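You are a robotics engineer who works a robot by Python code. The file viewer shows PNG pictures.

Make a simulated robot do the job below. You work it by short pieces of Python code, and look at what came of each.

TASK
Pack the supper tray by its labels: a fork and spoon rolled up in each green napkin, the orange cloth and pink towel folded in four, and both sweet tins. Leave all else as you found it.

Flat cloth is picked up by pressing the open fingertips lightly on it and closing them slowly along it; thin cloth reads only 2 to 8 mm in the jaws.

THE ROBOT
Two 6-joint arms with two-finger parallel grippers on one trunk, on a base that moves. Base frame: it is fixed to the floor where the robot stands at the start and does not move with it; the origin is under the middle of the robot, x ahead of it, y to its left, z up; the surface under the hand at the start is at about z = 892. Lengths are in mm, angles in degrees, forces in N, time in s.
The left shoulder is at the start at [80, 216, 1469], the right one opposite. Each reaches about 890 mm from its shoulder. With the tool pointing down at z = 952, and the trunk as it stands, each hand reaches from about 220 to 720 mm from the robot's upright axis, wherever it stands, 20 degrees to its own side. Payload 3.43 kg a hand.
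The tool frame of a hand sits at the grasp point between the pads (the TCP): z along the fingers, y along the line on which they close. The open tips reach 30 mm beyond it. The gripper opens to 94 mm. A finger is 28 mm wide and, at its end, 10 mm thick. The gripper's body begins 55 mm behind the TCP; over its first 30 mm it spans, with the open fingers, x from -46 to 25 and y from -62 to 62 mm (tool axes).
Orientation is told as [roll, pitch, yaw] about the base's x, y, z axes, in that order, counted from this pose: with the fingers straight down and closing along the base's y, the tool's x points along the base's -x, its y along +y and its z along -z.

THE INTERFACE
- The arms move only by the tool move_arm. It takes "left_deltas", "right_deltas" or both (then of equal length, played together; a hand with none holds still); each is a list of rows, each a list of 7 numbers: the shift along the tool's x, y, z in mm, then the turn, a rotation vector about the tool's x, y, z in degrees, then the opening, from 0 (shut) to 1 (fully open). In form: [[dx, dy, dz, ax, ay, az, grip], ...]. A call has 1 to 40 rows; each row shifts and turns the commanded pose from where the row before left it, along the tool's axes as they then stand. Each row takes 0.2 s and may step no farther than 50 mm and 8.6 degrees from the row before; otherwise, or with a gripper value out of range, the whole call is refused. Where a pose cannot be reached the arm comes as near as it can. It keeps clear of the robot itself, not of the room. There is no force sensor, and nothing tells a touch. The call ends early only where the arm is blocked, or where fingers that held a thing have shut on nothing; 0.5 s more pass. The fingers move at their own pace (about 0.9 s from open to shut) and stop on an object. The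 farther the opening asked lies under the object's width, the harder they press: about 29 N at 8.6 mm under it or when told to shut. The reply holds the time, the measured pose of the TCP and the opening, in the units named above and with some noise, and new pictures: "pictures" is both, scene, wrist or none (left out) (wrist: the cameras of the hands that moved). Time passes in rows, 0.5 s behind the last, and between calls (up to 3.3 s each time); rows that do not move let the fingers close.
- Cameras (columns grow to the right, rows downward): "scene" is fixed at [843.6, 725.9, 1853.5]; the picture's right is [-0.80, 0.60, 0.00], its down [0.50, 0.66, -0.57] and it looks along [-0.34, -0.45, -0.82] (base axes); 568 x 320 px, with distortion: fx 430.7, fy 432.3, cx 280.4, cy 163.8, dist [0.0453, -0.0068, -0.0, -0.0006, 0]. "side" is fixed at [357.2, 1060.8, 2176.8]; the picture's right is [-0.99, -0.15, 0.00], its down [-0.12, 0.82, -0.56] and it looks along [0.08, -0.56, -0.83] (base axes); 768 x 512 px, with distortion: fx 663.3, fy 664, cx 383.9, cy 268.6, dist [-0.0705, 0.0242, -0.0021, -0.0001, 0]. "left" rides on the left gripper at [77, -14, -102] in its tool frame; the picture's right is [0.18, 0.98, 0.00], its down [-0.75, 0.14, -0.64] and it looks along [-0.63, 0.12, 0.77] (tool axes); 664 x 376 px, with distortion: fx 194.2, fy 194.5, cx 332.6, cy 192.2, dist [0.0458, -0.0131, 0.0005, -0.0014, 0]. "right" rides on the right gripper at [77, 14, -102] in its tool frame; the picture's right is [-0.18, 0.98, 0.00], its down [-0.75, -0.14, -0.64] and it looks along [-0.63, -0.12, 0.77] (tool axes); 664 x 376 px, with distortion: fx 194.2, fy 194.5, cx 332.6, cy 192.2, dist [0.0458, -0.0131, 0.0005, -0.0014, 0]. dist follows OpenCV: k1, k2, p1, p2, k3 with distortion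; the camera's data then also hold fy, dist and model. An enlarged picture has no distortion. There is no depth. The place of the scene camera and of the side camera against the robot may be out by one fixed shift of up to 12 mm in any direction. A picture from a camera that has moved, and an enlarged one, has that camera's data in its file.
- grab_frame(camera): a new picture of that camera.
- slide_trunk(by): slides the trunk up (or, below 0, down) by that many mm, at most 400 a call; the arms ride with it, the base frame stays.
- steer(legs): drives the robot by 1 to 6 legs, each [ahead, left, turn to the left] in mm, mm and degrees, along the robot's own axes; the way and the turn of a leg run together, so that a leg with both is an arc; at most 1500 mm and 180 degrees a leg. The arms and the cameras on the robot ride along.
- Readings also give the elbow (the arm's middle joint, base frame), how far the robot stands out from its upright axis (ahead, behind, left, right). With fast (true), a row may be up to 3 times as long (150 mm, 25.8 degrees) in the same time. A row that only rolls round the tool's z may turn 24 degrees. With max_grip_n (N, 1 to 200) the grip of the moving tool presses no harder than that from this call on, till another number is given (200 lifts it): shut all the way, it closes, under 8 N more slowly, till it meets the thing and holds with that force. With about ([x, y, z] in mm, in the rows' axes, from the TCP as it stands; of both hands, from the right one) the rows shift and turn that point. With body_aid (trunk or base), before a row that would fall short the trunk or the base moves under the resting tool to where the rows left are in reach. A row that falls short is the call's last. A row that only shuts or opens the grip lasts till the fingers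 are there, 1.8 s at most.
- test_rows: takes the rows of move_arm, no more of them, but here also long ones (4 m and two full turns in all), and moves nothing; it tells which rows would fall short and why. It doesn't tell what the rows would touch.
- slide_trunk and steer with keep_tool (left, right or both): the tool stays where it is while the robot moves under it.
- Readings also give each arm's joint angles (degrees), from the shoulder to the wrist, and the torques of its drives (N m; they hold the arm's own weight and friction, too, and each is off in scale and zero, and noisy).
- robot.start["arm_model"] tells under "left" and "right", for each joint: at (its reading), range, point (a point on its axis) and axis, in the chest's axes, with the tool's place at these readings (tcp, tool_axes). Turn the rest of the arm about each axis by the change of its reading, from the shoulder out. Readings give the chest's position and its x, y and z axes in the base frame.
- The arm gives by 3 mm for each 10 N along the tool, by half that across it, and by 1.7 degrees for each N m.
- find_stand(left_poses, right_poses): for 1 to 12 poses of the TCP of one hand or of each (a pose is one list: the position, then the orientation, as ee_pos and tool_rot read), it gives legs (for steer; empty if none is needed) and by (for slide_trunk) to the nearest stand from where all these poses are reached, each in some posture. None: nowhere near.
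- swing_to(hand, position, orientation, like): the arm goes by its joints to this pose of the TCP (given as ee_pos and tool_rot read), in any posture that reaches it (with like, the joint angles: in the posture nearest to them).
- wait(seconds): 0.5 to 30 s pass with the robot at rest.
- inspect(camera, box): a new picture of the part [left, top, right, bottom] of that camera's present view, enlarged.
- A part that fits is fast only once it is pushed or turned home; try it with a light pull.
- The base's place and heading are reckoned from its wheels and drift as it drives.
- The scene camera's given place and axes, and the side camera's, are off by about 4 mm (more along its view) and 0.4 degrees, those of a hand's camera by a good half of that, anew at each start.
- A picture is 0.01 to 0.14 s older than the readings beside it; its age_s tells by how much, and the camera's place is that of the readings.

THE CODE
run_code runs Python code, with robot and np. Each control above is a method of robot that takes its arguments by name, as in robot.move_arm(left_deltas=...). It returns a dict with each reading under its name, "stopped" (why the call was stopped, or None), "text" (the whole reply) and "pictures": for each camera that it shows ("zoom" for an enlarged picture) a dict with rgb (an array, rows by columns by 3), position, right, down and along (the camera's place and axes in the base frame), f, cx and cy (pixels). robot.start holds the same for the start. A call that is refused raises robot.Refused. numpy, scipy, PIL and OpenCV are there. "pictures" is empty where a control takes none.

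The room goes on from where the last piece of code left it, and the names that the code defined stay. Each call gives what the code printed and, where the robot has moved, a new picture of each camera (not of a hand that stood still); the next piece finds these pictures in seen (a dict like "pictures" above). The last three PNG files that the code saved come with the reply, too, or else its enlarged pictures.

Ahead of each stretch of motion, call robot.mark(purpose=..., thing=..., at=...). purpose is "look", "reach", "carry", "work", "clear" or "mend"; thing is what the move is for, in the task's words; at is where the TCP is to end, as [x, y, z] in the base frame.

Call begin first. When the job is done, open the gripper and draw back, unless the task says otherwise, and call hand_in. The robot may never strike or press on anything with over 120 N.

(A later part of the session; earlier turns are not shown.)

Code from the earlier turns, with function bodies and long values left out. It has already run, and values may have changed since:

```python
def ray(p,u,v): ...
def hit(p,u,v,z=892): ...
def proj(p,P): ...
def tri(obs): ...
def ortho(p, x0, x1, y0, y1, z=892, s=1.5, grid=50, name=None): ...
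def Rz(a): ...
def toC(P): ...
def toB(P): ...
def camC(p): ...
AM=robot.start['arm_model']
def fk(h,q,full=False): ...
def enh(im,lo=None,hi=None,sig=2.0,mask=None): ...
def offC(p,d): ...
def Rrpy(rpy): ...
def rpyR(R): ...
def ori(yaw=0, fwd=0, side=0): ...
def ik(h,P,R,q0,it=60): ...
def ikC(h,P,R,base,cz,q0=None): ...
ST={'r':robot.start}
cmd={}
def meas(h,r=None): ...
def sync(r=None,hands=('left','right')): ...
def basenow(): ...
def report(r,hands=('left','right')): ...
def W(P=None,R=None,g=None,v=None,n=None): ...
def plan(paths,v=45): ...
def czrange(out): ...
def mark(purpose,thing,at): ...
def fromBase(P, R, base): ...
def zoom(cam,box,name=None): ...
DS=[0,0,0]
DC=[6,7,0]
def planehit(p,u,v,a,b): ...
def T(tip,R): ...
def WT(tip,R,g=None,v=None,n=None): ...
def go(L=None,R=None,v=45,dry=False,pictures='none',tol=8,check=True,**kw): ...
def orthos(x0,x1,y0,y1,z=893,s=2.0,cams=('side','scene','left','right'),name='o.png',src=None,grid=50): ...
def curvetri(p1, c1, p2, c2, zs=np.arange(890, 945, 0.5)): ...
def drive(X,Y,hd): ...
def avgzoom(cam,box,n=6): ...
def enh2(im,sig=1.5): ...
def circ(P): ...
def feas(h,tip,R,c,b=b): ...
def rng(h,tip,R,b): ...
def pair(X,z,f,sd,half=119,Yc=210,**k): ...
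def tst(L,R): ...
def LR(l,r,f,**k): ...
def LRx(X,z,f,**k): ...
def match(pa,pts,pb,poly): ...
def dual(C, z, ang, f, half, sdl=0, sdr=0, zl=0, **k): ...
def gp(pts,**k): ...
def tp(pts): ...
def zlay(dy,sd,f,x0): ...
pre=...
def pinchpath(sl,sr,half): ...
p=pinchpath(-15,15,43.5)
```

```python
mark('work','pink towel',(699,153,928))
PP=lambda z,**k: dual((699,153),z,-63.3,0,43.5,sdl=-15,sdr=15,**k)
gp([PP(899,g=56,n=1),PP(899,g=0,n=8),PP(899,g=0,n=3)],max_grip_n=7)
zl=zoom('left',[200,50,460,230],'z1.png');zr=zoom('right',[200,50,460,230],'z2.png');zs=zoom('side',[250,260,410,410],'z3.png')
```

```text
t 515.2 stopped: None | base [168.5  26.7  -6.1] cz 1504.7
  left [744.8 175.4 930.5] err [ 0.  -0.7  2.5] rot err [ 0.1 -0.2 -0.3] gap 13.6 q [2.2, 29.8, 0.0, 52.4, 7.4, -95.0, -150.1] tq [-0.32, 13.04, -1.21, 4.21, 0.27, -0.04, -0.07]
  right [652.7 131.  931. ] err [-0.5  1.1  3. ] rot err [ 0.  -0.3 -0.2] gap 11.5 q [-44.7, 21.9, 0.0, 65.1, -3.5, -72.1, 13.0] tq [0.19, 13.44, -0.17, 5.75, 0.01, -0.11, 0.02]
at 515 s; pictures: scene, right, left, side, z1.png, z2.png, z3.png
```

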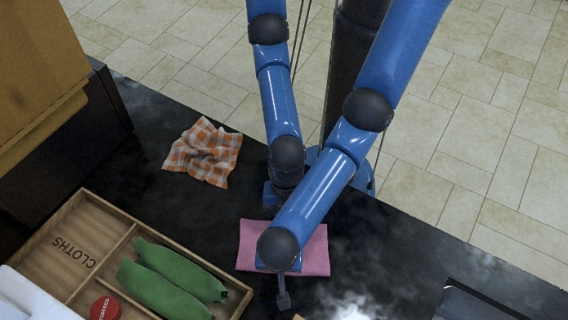

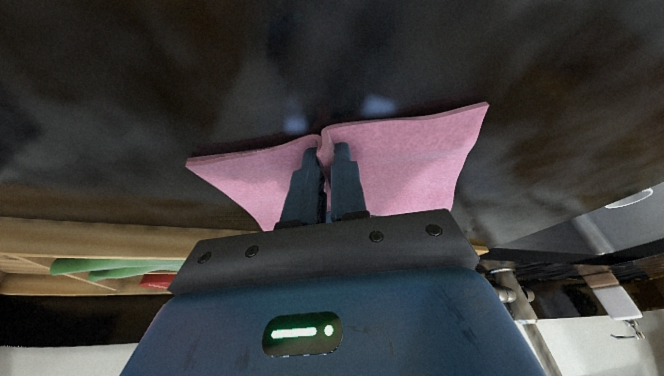

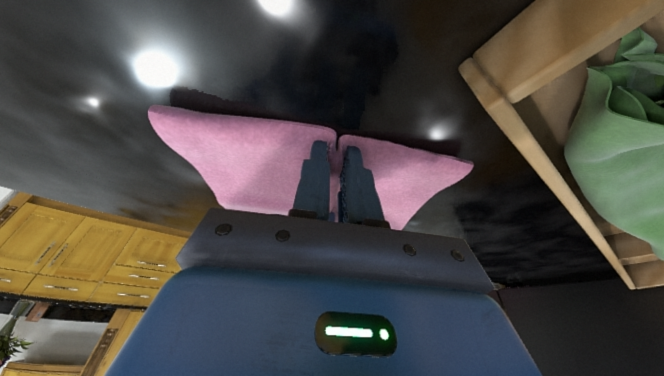

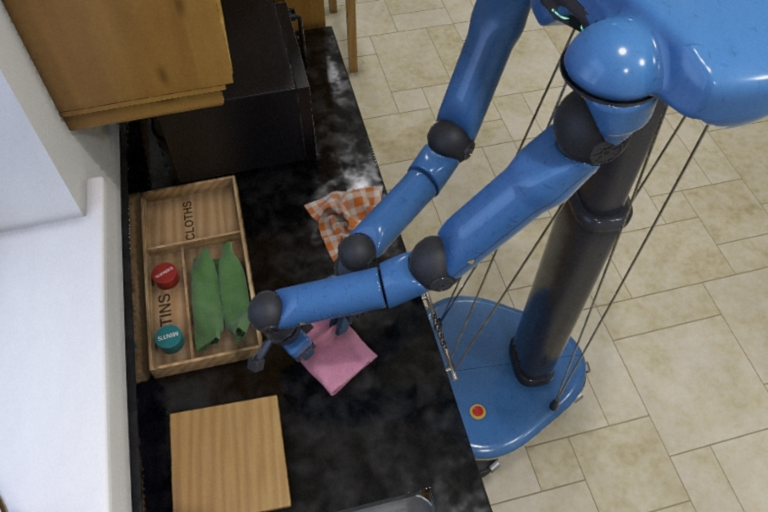

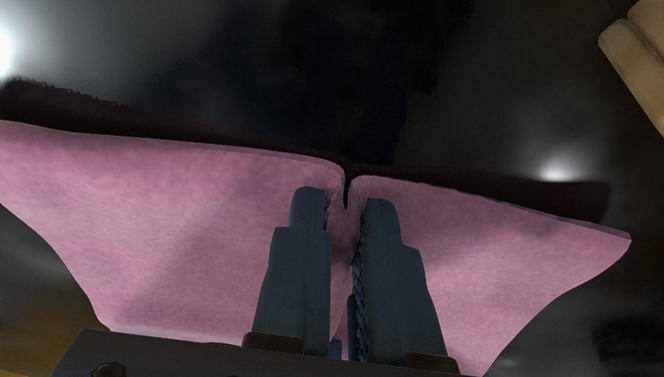

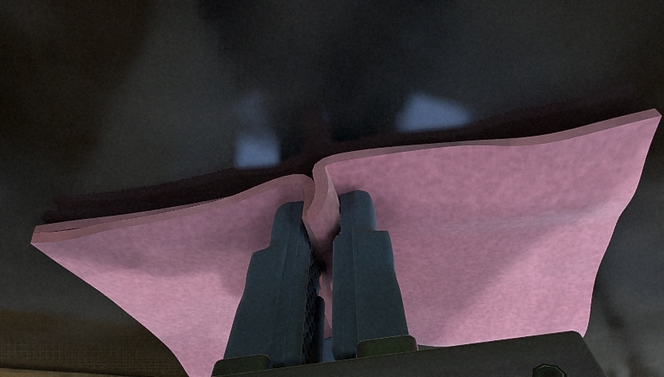

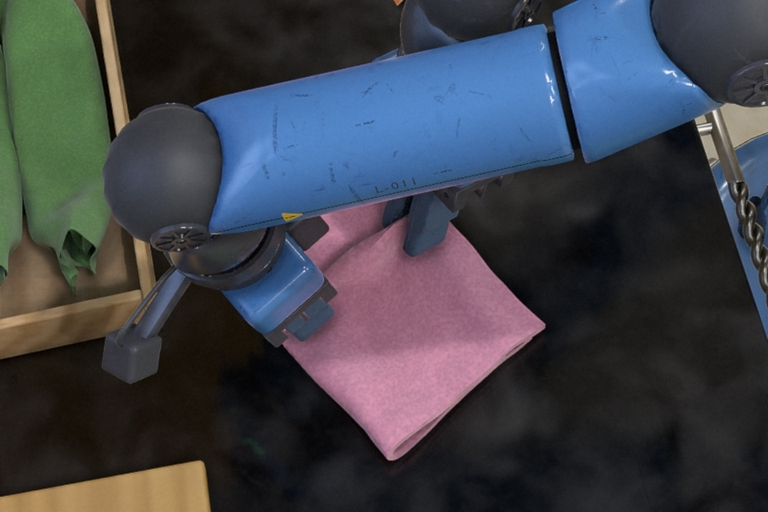

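```python
gp([PP(900,g=0,n=2)],max_grip_n=20)
mark('carry','pink towel',(699,110,1085))
gp([PP(930,v=10),PP(1000,v=18),dual((699,145),1035,-40,10,43.5,sdl=-15,sdr=15,v=20),dual((699,110),1060,0,30,43.5,sdl=-15,sdr=15,v=20)])
zs=zoom('side',[250,230,410,380],'z3.png');zc=zoom('scene',[190,130,350,260],'z2.png')
```

```text
t 516.4 stopped: None | base [168.5  26.7  -6.1] cz 1504.7
  left [745.  175.2 930.7] err [ 0.2 -0.8  1.7] rot err [-0.   0.1 -0.4] gap 10.9 q [2.2, 30.0, 0.0, 52.0, 7.5, -95.1, -150.2] tq [-0.18, 13.95, -1.28, 4.72, 0.29, -0.16, -0.11]
  right [652.9 130.6 931.2] err [-0.3  0.7  2.2] rot err [ 0.  -0.2  0.1] gap 9.6 q [-44.7, 21.8, 0.0, 65.3, -3.4, -72.3, 12.6] tq [-0.33, 13.35, -0.15, 5.85, -0.05, -0.16, 0.03]
t 520.8 stopped: None | base [168.5  26.7  -6.1] cz 1504.7
  left [ 684.4  160.8 1085.3] err [-0.1 -0.4  0.2] rot err [-0.2  0.1 -0.3] gap 6.6 q [2.7, -3.2, 0.0, 121.1, 13.7, -87.4, -87.9] tq [0.42, 7.57, -1.02, 6.55, 0.07, 0.5, -0.01]
  right [ 684.3   59.6 1086.2] err [-0.2  0.8  1.1] rot err [-0.1  0.2  0. ] gap 9.3 q [-35.5, 11.6, 0.0, 103.5, -0.8, -82.0, -64.5] tq [0.49, 13.39, -0.11, 7.47, -0.24, 0.55, -0.09]
at 521 s; pictures: scene, right, left, side, z3.png, z2.png
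```

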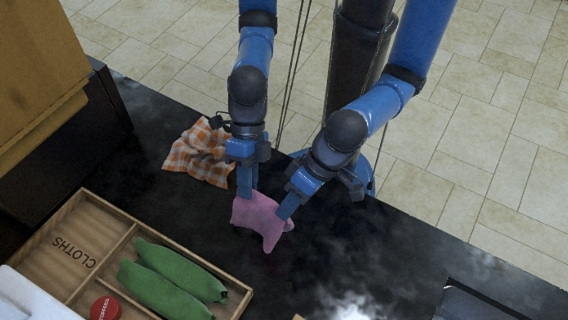

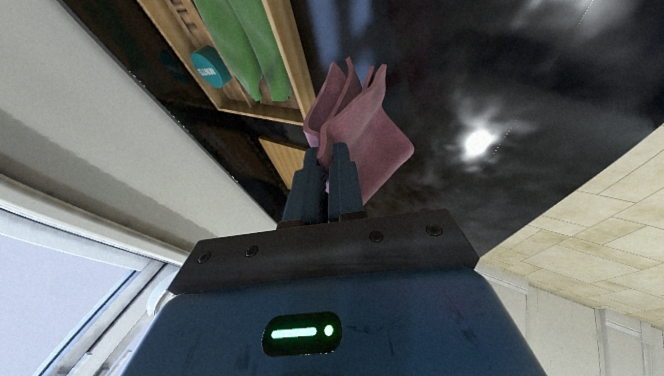

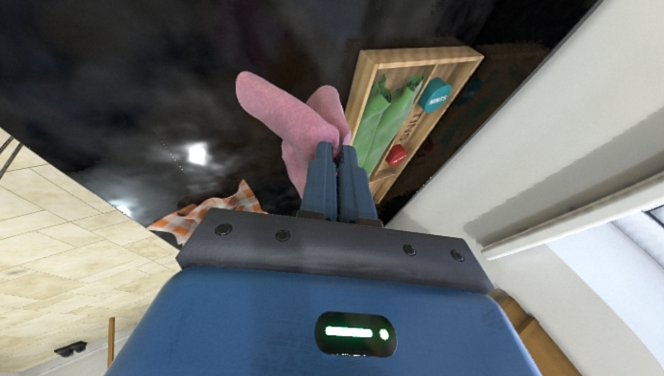

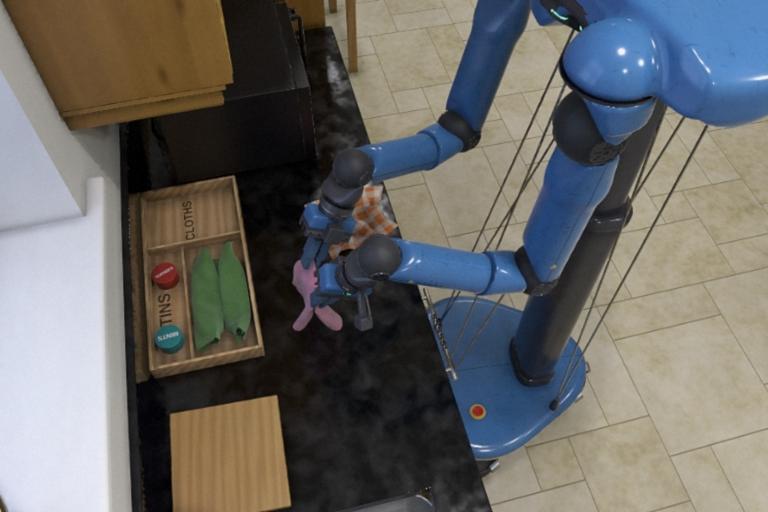

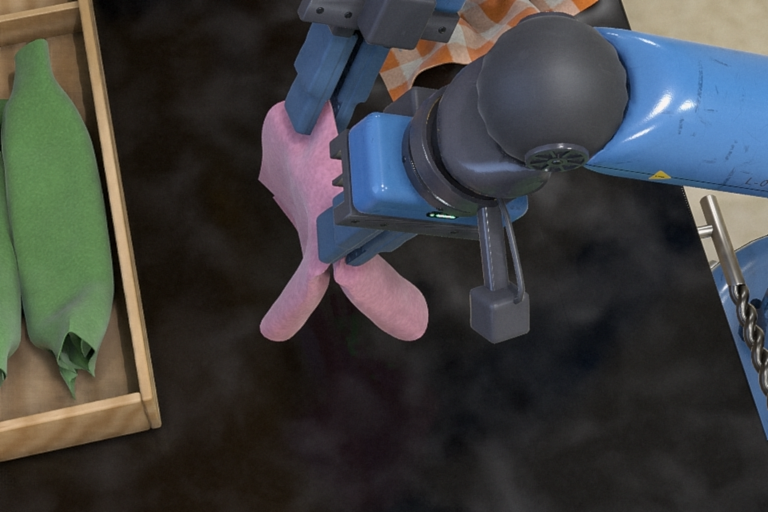

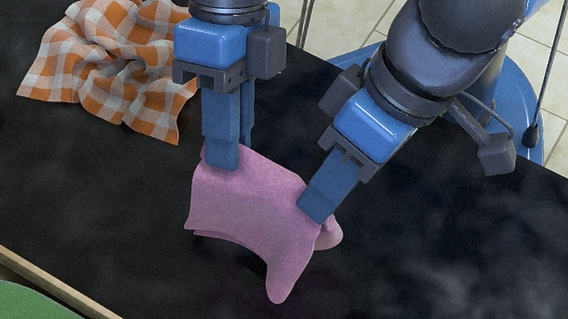

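```python
zl=zoom('left',[220,50,420,210],'z1.png');zr=zoom('right',[260,40,460,210],'z2.png')
S_=offC(zs,DS);C_=offC(zc,DC)
print('far leg',tri([(S_,275,332),(C_,275,298)]))
print('near leg',tri([(S_,415,330),(C_,338,238)]))
print('far open corner',tri([(S_,259,179),(C_,185,227)]))
```

```text
far leg (array([746.8, 139.5, 950.8]), [0.8, 0.8])
near leg (array([662.4, 156.2, 945.2]), [1.9, 1.9])
far open corner (array([738. ,  37.1, 970.4]), [0.2, 0.2])
at 522 s; pictures: z1.png, z2.png
```

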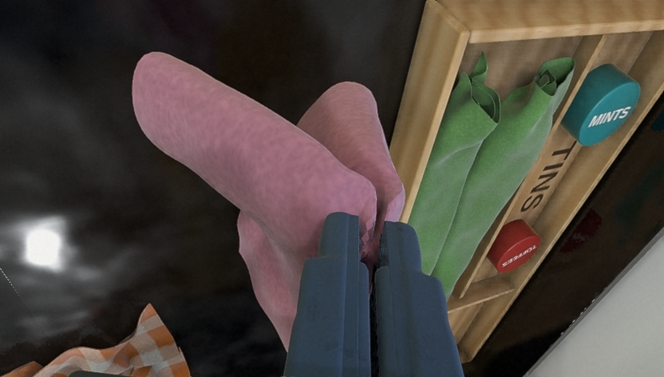

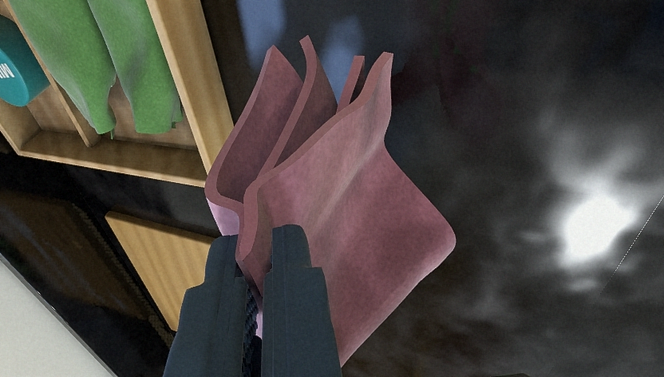

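```python
za=zoom('side',[120,70,340,260],'z1.png');zb=zoom('scene',[0,50,200,290],'z2.png');zc2=zoom('scene',[195,85,295,165],'z3.png')
for h in('left','right'):
    P,R=cmd[h][0],cmd[h][1];print(h,P+R@[77,14 if h=='right' else -14,-102])
```

```text
left [ 633.1  262.  1146.2]
right [ 633.1  -42.  1146.2]
at 522 s; pictures: z1.png, z2.png, z3.png
```

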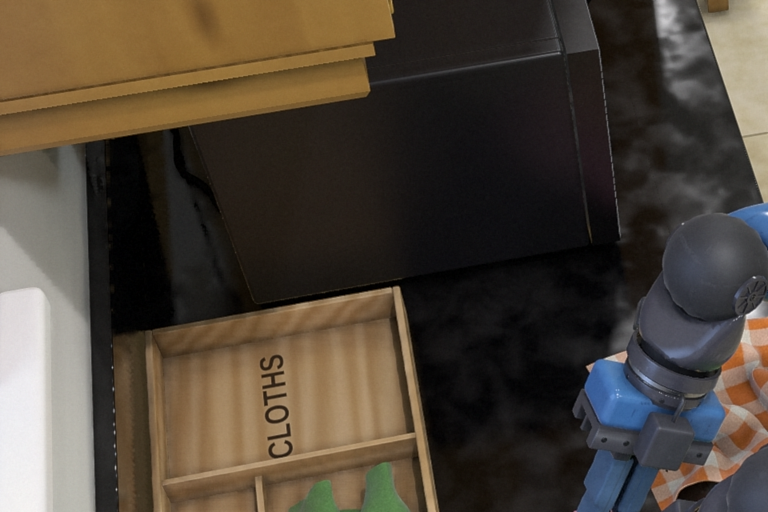

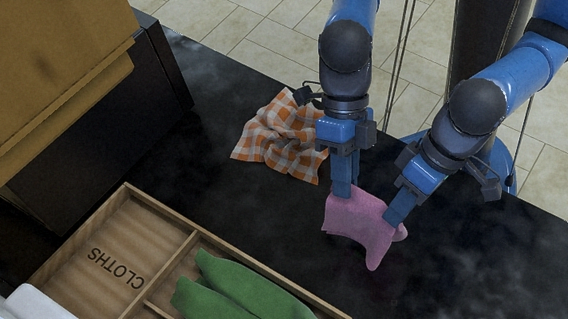

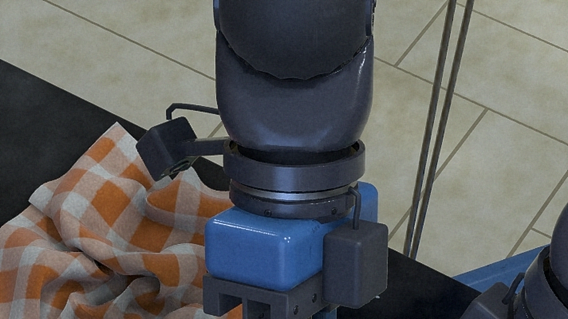

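```python
A_=offC(za,DS);B_=offC(zb,DC);C3=offC(zc2,DC)
for uv in [(255,303),(620,240)]: print('mw bottom',hit(A_,*uv,z=900),hit(A_,*uv,z=892))
for uv in [(370,83),(600,50)]: print('mw top',hit(A_,*uv,z=1153))
print('tri front bottom',tri([(A_,620,240),(B_,194,106)]),'top',tri([(A_,600,50),(B_,157,21)]))
for uv in [(153,338),(393,293),(413,434),(165,480)]: print('comp',hit(A_,*uv,z=930))
# camera housing in the right tool's frame: cut the scene rays with the tool's y=14 plane
P,R=cmd['right'][0],cmd['right'][1]
for uv in [(137,148),(152,127),(186,117),(155,182),(168,107)]:
    o,r=ray(C3,*uv);t=(14-(o-P)@R[:,1])/(r@R[:,1]);print(uv,(o+t*r-P)@R)
print(AM['right']['range'])
```

```text
mw bottom [ 973.  -383.9  900. ] [ 974.6 -391.6  892. ]
mw bottom [ 616.2 -384.2  900. ] [ 615.5 -392.   892. ]
mw top [ 813.6 -369.7 1153. ]
mw top [ 615.6 -365.7 1153. ]
tri front bottom (array([ 616.3, -379.8,  906.2]), [1.2, 1.2]) top (array([ 614. , -381.6, 1141. ]), [1.2, 1.2])
comp [1062.  -333.1  930. ]
comp [ 839.6 -337.4  930. ]
comp [ 840.  -164.8  930. ]
comp [1056.8 -164.3  930. ]
(137, 148) [ 105.1   14.  -111.3]
(152, 127) [  95.    14.  -124.4]
(186, 117) [  73.4   14.  -133. ]
(155, 182) [ 94.3  14.  -94.2]
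(168, 107) [  84.5   14.  -136.8]
[[-107.0, 107.0], [-66.0, 124.0], [0.0, 0.0], [2.0, 147.0], [-164.0, 164.0], [-115.0, 115.0], [-172.0, 172.0]]
at 522 s; pictures: none, as the robot has not moved
```

```python
def tipR(w): return w['P']+30*w['R'][:,2],w['R']
def camext(w):
    P,R=w['P'],w['R'];pts=[P+R@np.array(a) for a in [(105,0,-111),(105,30,-111),(95,0,-126),(95,30,-126),(94,0,-94),(94,30,-94)]]
    return min(p[1] for p in pts)
def LAY(x,z,f,y=-240,**k): return dual((x,y),z,-8,f,43.5,sdl=-21,sdr=-4,zl=-4,**k)
poses={'carry':dual((760,-200),1075,-5,40,43.5,sdl=-18,sdr=3),'start':LAY(985,1030,50),'mid':LAY(940,970,50),'end':LAY(885,918,50)}
for k,(l,r) in poses.items(): print(k,tipR(l)[0],tipR(r)[0],'cam Y',round(camext(r)))
for bb in [(168,-60,-6),(168,-100,-6),(168,-140,-6),(168,-100,-15),(168,-180,-6)]:
    print(bb,{k:(rng('left',*tipR(l),bb),rng('right',*tipR(r),bb)) for k,(l,r) in poses.items()})
```

```text
carry [ 763.8 -156.7 1075. ] [ 756.2 -243.3 1075. ] cam Y -348
start [ 991.1 -196.9 1026. ] [ 978.9 -283.1 1034. ] cam Y -361
mid [ 946.1 -196.9  966. ] [ 933.9 -283.1  974. ] cam Y -361
end [ 891.1 -196.9  914. ] [ 878.9 -283.1  922. ] cam Y -361
(168, -60, -6) {'carry': ((1220, 1510), (1280, 1510)), 'start': ((1160, 1460), (1160, 1510)), 'mid': ((1160, 1480), (1160, 1510)), 'end': ((1160, 1490), (1160, 1510))}
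(168, -100, -6) {'carry': ((1240, 1510), (1280, 1510)), 'start': ((1160, 1490), (1160, 1510)), 'mid': ((1160, 1500), (1160, 1510)), 'end': ((1160, 1510), (1160, 1510))}
(168, -140, -6) {'carry': ((1250, 1510), (1270, 1510)), 'start': ((1160, 1510), (1160, 1510)), 'mid': ((1160, 1510), (1160, 1510)), 'end': ((1160, 1510), (1160, 1510))}
(168, -100, -15) {'carry': ((1270, 1510), (1250, 1510)), 'start': ((1160, 1510), (1160, 1470)), 'mid': ((1160, 1510), (1160, 1490)), 'end': ((1160, 1510), (1160, 1510))}
(168, -180, -6) {'carry': ((1260, 1510), (1270, 1510)), 'start': ((1160, 1510), (1160, 1510)), 'mid': ((1160, 1510), (1160, 1510)), 'end': ((1160, 1510), (1160, 1510))}
at 522 s; pictures: none, as the robot has not moved
```

```python
mark('carry','pink towel',(965,-238,1060))
drive(168,-140,-6.1)
for h in cmd: cmd[h][2]=0.0
def LAY(x,z,f,y=-240,**k): return dual((x,y),z,-8,f,43.5,sdl=-21,sdr=-4,zl=-4,**k)
path=[dual((800,-170),1068,-4,42,43.5,sdl=-18,sdr=5,v=30),LAY(900,1062,50,y=-232,v=30),LAY(990,1040,54,v=22)]
print(tp(path+[LAY(975,1000,52),LAY(945,960,47),LAY(895,918,40)]))
```

```text
t 523.2 stopped: None | base [ 170.3 -140.    -5.5] cz 1504.6
  left [ 683.7   -0.8 1084.7] err [0. 0. 0.] rot err [0. 0. 0.] gap 6.6 q [2.7, -3.2, 0.0, 121.1, 13.7, -87.4, -88.0] tq [0.34, 7.24, -1.2, 6.4, 0.31, 0.59, -0.1]
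  right [ 683.8 -102.  1086. ] err [0. 0. 0.] rot err [0. 0. 0.] gap 9.3 q [-35.5, 11.6, 0.0, 103.5, -0.8, -82.0, -64.5] tq [0.51, 13.18, -0.15, 7.33, -0.32, 0.47, -0.06]
every row is in reach
at 523 s; pictures: scene, right, left, side
```

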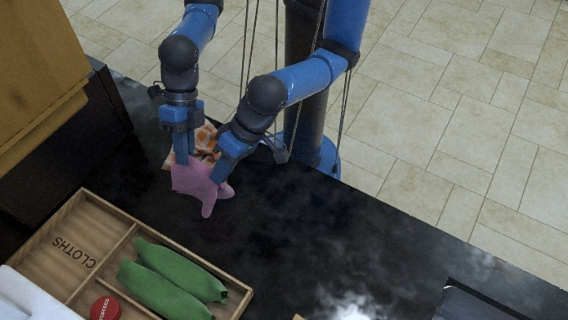

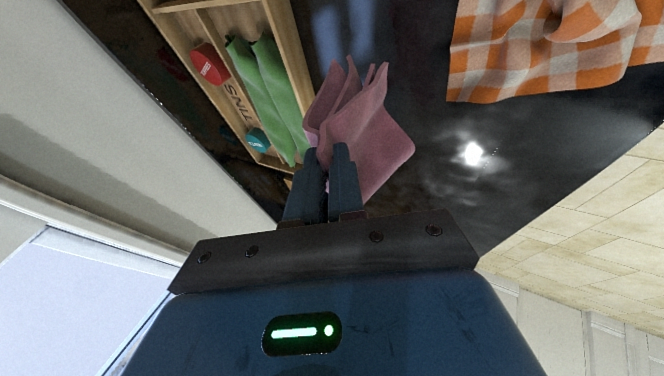

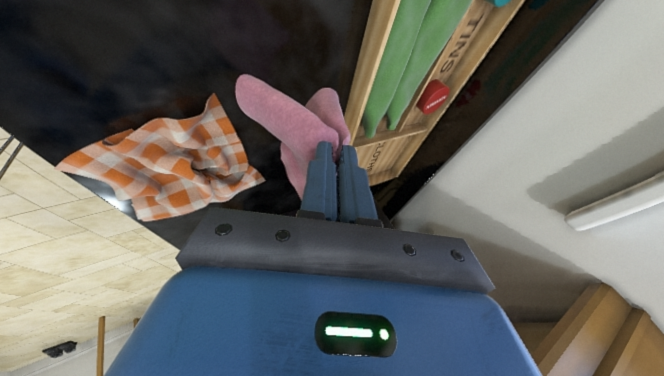

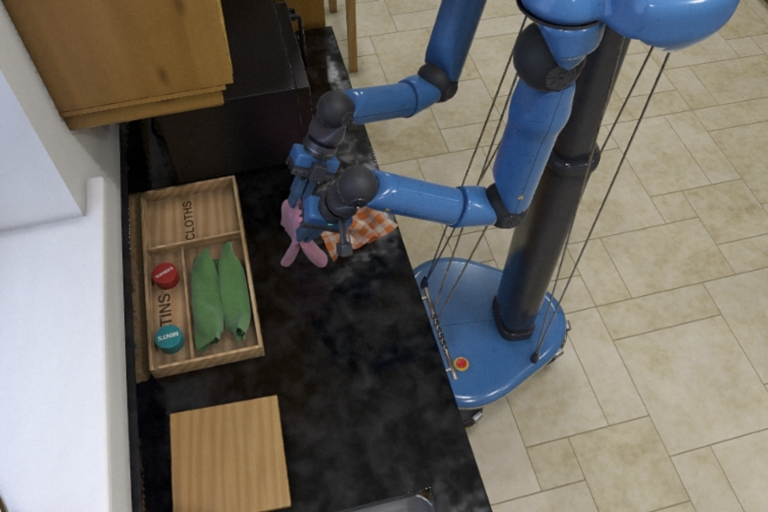

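```python
keepO={'l1':camC(zoom('left',[45,80,275,235],'z1.png')),'r1':camC(zoom('right',[440,0,664,125]))}
orthos(430,720,-300,-20,895,3,['side','scene','left','right'],'o1.png',50)
orthos(790,1080,-360,180,930,1.6,['side','scene','left','right'],'o2.png',50)
```

```text
at 524 s; pictures: z1.png, o1.png, o2.png
```

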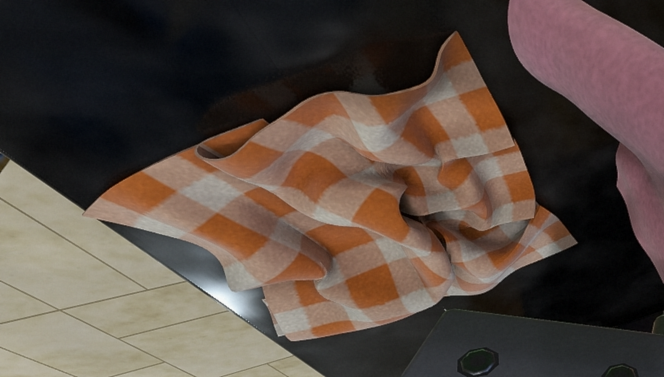

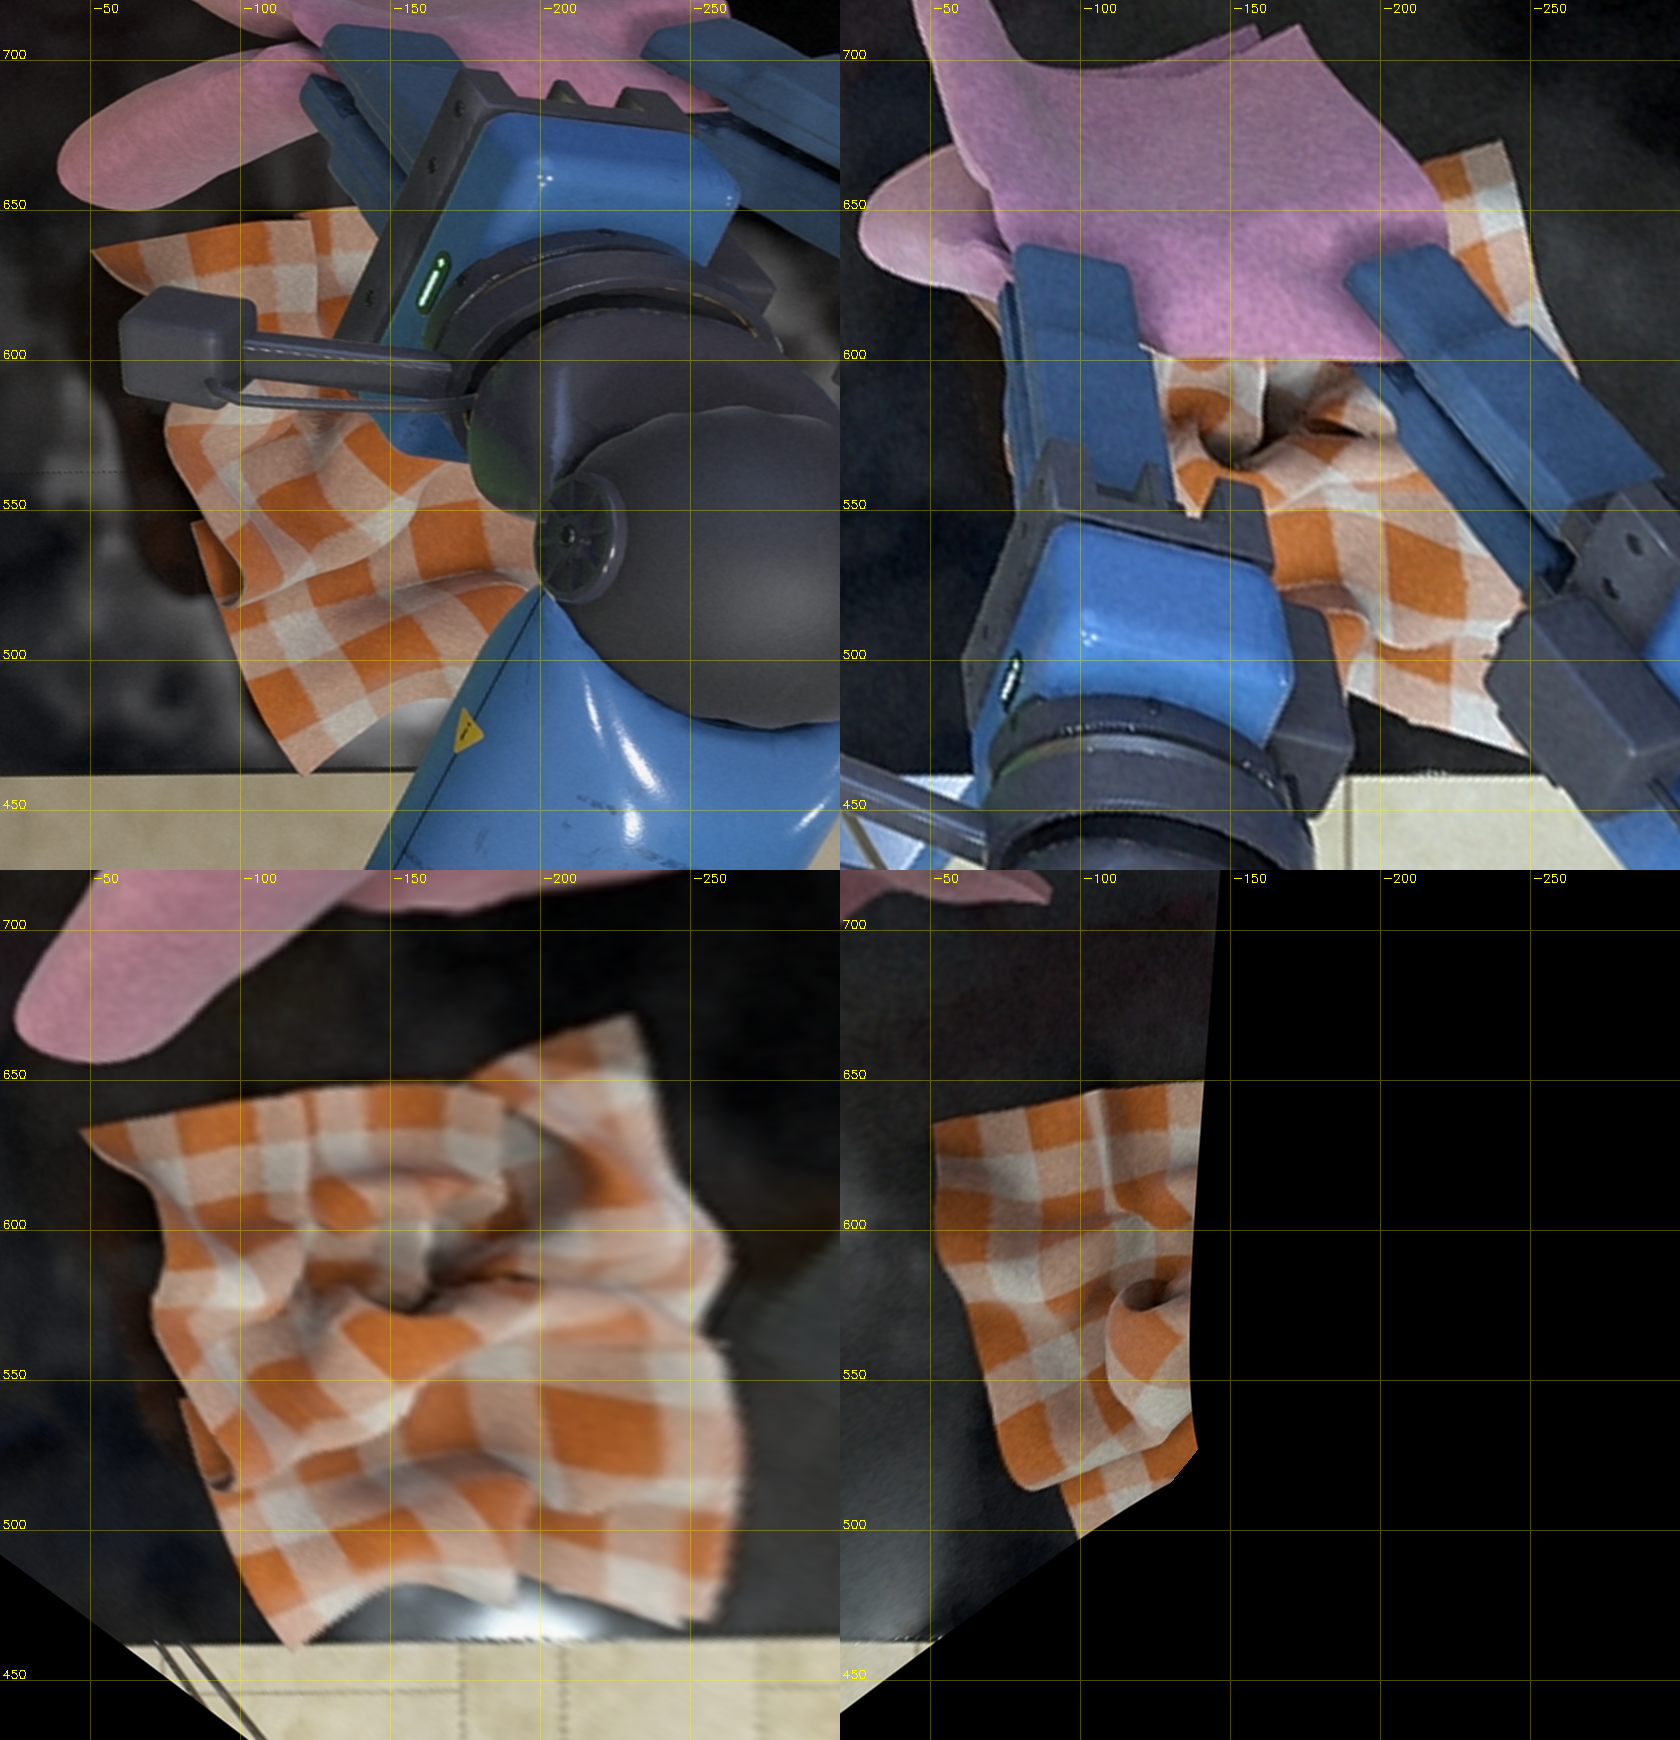

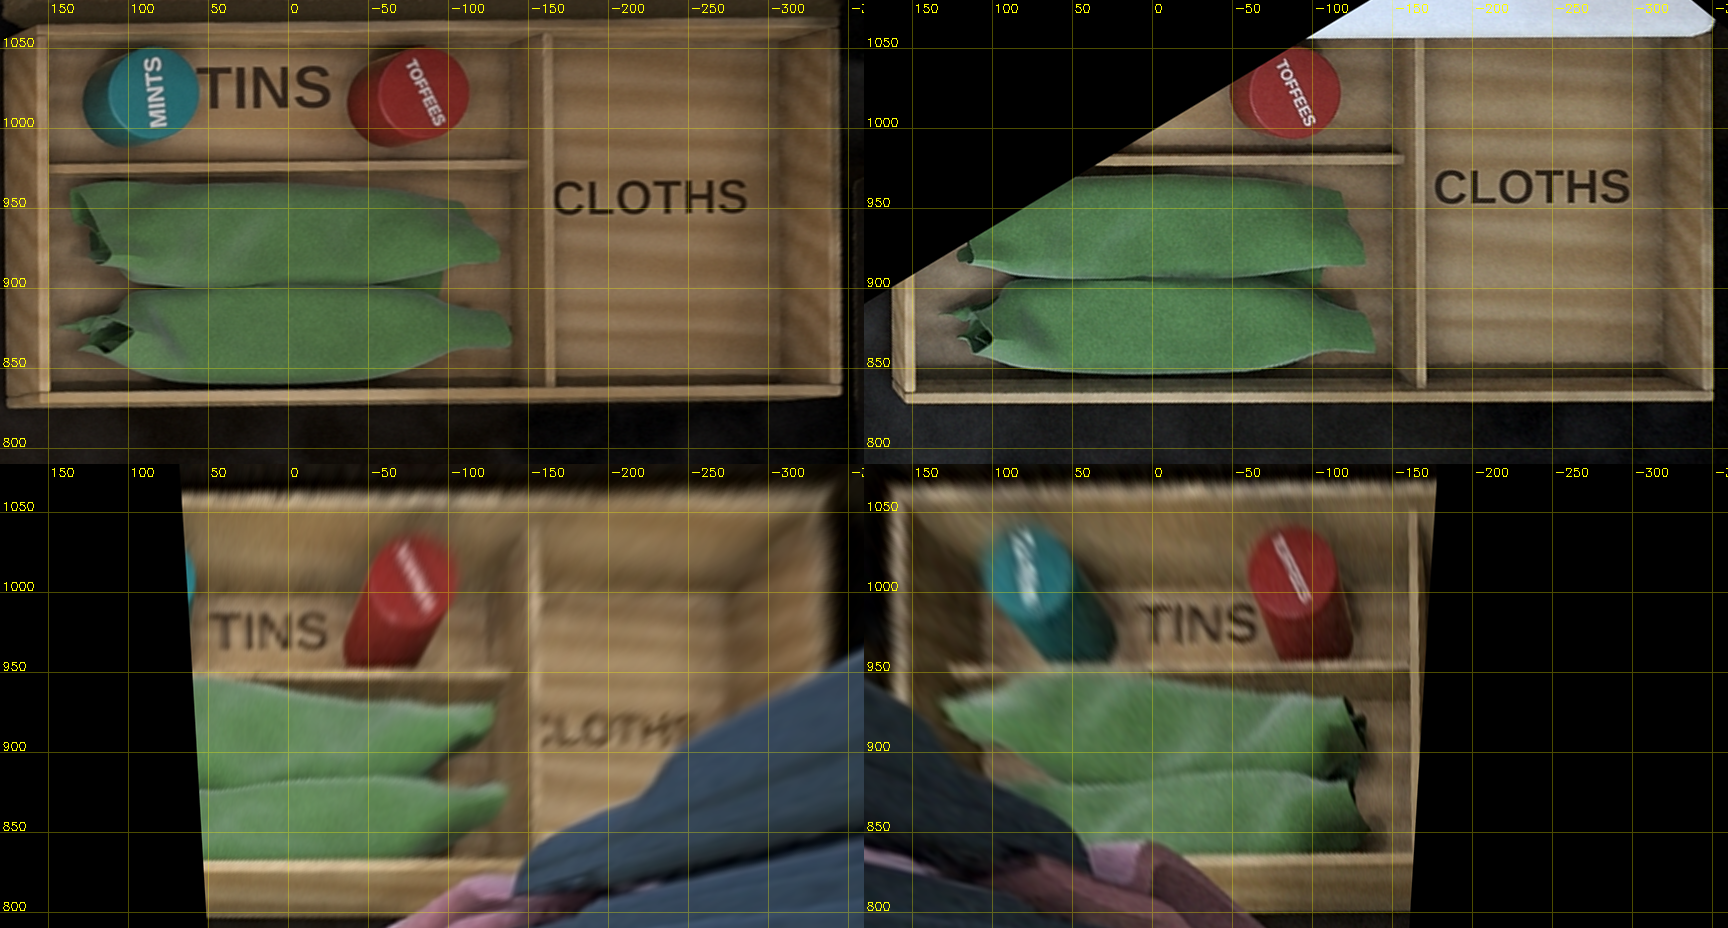

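```python
gp(path)
zl=zoom('left',[200,40,460,220],'z1.png');zr=zoom('right',[200,30,460,210],'z2.png');zs=zoom('side',[120,130,280,280],'z3.png')
```

```text
t 527.3 stopped: None | base [ 167.6 -134.    -5.6] cz 1504.6
  left [ 975.7 -187.3 1051.6] err [ 0.6 -4.2 -0.9] rot err [0.2 0.1 0. ] gap 6.2 q [-10.1, 45.0, 0.0, 31.7, 35.1, -25.5, -117.7] tq [1.46, 20.41, -1.0, 6.67, 0.23, 0.94, -0.18]
  right [ 961.  -281.  1060.4] err [ 0.8 -3.3 -1.2] rot err [ 0.2  0.  -0.1] gap 9.1 q [-17.6, 43.2, 0.0, 38.3, -35.8, -35.3, -47.3] tq [1.34, 21.6, -0.3, 7.98, -0.57, 0.43, -0.02]
at 528 s; pictures: scene, right, left, side, z1.png, z2.png, z3.png
```

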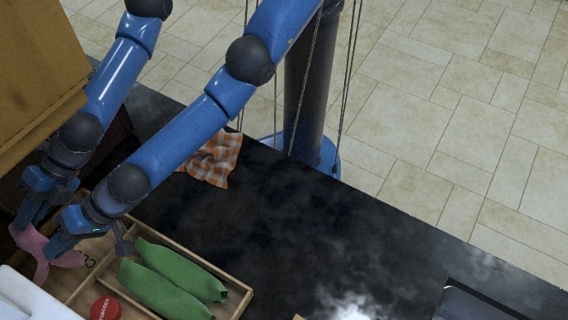

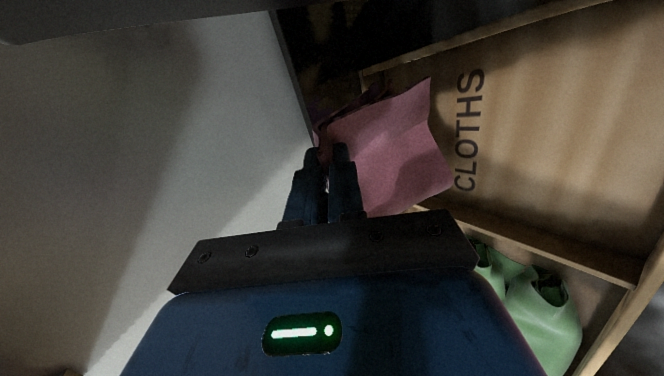

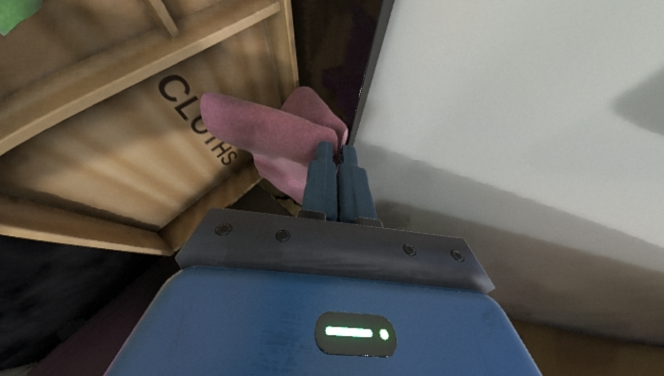

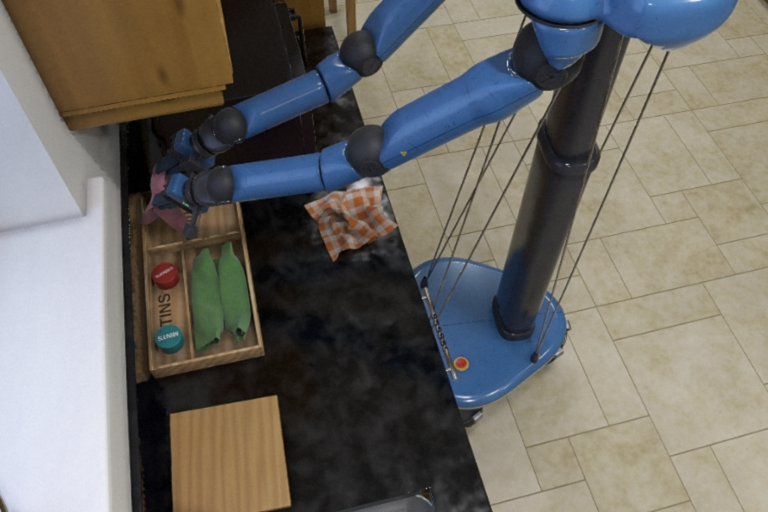

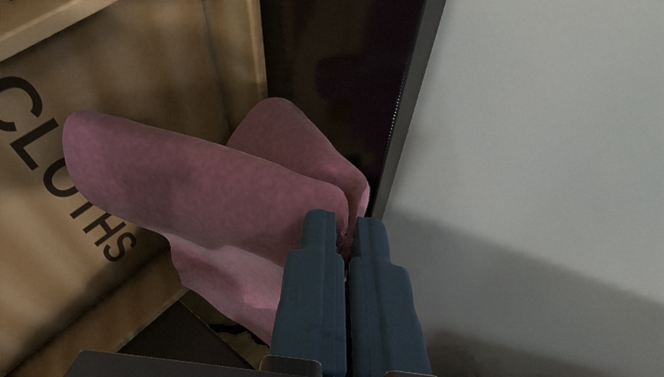

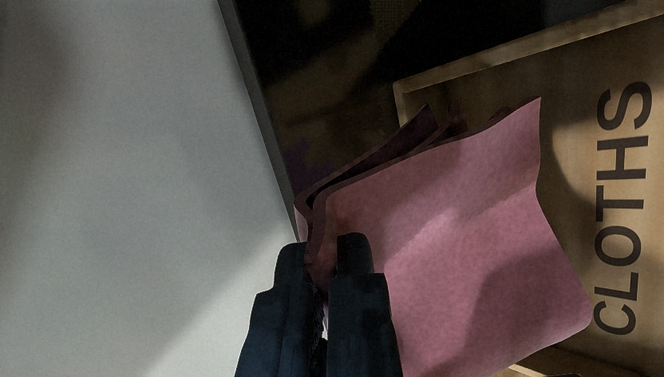

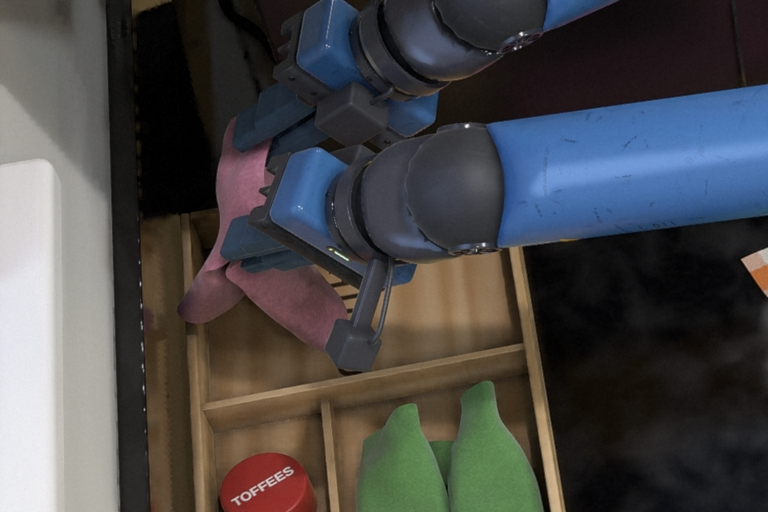

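```python
zc=zoom('scene',[0,190,130,300],'z1.png')
L_=camC(zl);R_=camC(zr);S_=offC(zs,DS);C_=offC(zc,DC)
print('near crease',tri([(L_,72,125),(R_,585,315)]))
print('far crease',tri([(L_,275,103),(S_,187,315)]))
print('near open',tri([(R_,540,98),(L_,181,284)]))
for h in('left','right'): P,R=meas(h,ST['r'])[:2];print(h,P+30*R[:,2])
```

```text
near crease (array([ 967.5, -206.9,  913.5]), [1.7, 1.7])
far crease (array([1066.2, -241.5,  934.8]), [0.6, 0.6])
near open (array([ 969.5, -319.1,  939. ]), [1.3, 1.3])
left [ 996.6 -201.1 1035.1]
right [ 984.7 -286.4 1042.8]
at 529 s; pictures: z1.png
```

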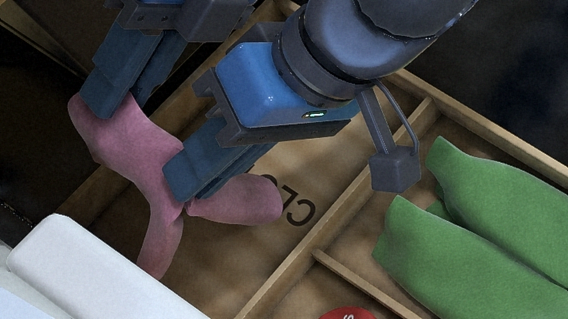

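```python
lay=[LAY(1002,1034,56,y=-235,v=10),LAY(1002,1022,56,y=-234,v=8),LAY(975,1018,55,y=-234,v=14),LAY(945,998,52,y=-234,v=14),LAY(915,965,47,y=-234,v=14)]
print(tp(lay+[LAY(885,918,34,y=-234)]))
mark('work','pink towel',(865,-234,945))
gp(lay)
zl=zoom('left',[200,40,460,220],'z1.png');zr=zoom('right',[200,30,460,210],'z2.png');zc=zoom('scene',[0,170,150,300],'z3.png')
```

```text
left hand would fall short: row 3, 4 (row 3: the arm is stretched; short by 4.0 mm and 0.0 degrees; another posture of the arm reaches the last pose; with body_aid the robot looks for a place from which the rows are in reach)
right hand would fall short: row 4 (row 4: the arm is stretched; short by 3.0 mm and 0.0 degrees; another posture of the arm reaches the last pose; with body_aid the robot looks for a place from which the rows are in reach)
left hand would fall short: row 3, 4 (row 3: the arm is stretched; short by 4.0 mm and 0.0 degrees; another posture of the arm reaches the last pose; with body_aid the robot looks for a place from which the rows are in reach)
right hand would fall short: row 4 (row 4: the arm is stretched; short by 3.0 mm and 0.0 degrees; another posture of the arm reaches the last pose; with body_aid the robot looks for a place from which the rows are in reach) {'left': [(0, 1109, 1509), (3, 1109, 1469), (6, 1109, 1509), (9, 1109, 1509), (12, 1109, 1509), (13, 1109, 1509)], 'right': [(0, 1109, 1509), (3, 1109, 1489), (6, 1109, 1509), (9, 1109, 1509), (12, 1109, 1509), (13, 1109, 1509)]}
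Traceback (most recent call last):
  File "code210", line 4, in <module>
    gp(lay)
    ~~^^^^^
  File "code188", line 5, in gp
    def gp(pts,**k): return go([p[0] for p in pts],[p[1] for p in pts],**k)
                            ~~^^^^^^^^^^^^^^^^^^^^^^^^^^^^^^^^^^^^^^^^^^^^^
  File "code19", line 19, in go
    print(tx,czrange(out));raise RuntimeError('out of reach, nothing moved')
                           ^^^^^^^^^^^^^^^^^^^^^^^^^^^^^^^^^^^^^^^^^^^^^^^^^
RuntimeError: out of reach, nothing moved
at 529 s; pictures: scene, side
```

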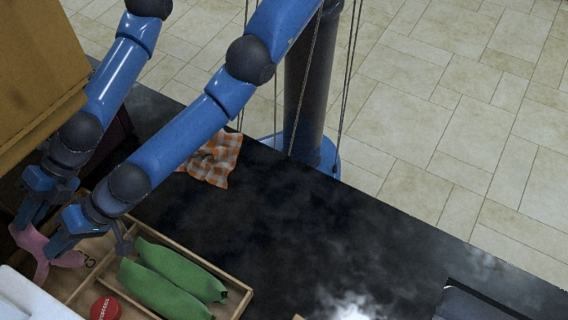

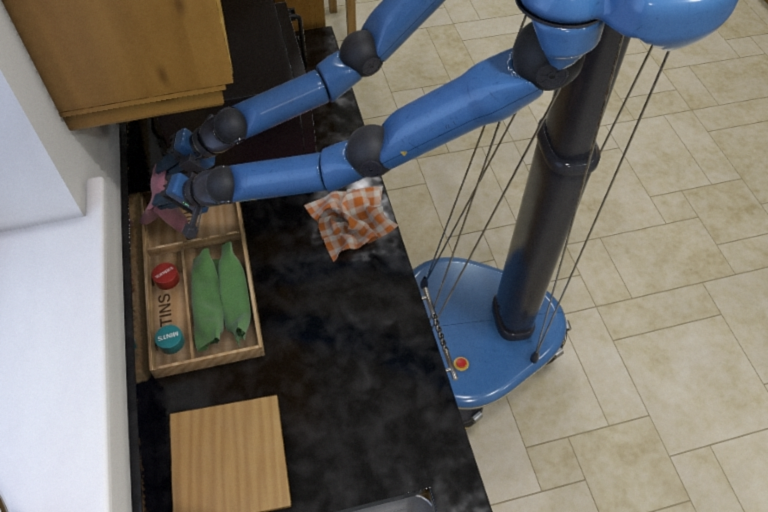

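```python
lay=[LAY(993,1022,55,y=-235,v=9),LAY(970,1018,55,y=-234,v=14),LAY(942,998,52,y=-234,v=14),LAY(914,965,47,y=-234,v=14)]
print(tp(lay+[LAY(885,918,34,y=-234)]))
gp(lay)
zl=zoom('left',[200,40,460,220],'z1.png');zr=zoom('right',[200,30,460,210],'z2.png');zc=zoom('scene',[0,170,150,300],'z3.png')
```

```text
every row is in reach
t 531.3 stopped: None | base [ 167.6 -134.    -5.6] cz 1504.7
  left [ 901.1 -180.9  980.7] err [-0.1 -3.5  0.6] rot err [ 0.  -0.1 -0.1] gap 6.1 q [-11.3, 32.2, 0.0, 45.1, 28.4, -31.4, -108.4] tq [1.57, 16.97, -0.89, 6.65, 0.27, 0.59, -0.15]
  right [ 886.3 -275.7  989.3] err [-0.3 -3.7 -0.1] rot err [-0.1 -0.5  0.3] gap 9.1 q [-19.2, 31.0, 0.0, 50.1, -30.3, -40.8, -51.3] tq [1.45, 18.43, -0.12, 7.26, -0.53, 0.33, -0.04]
at 531 s; pictures: scene, right, left, side, z1.png, z2.png, z3.png
```

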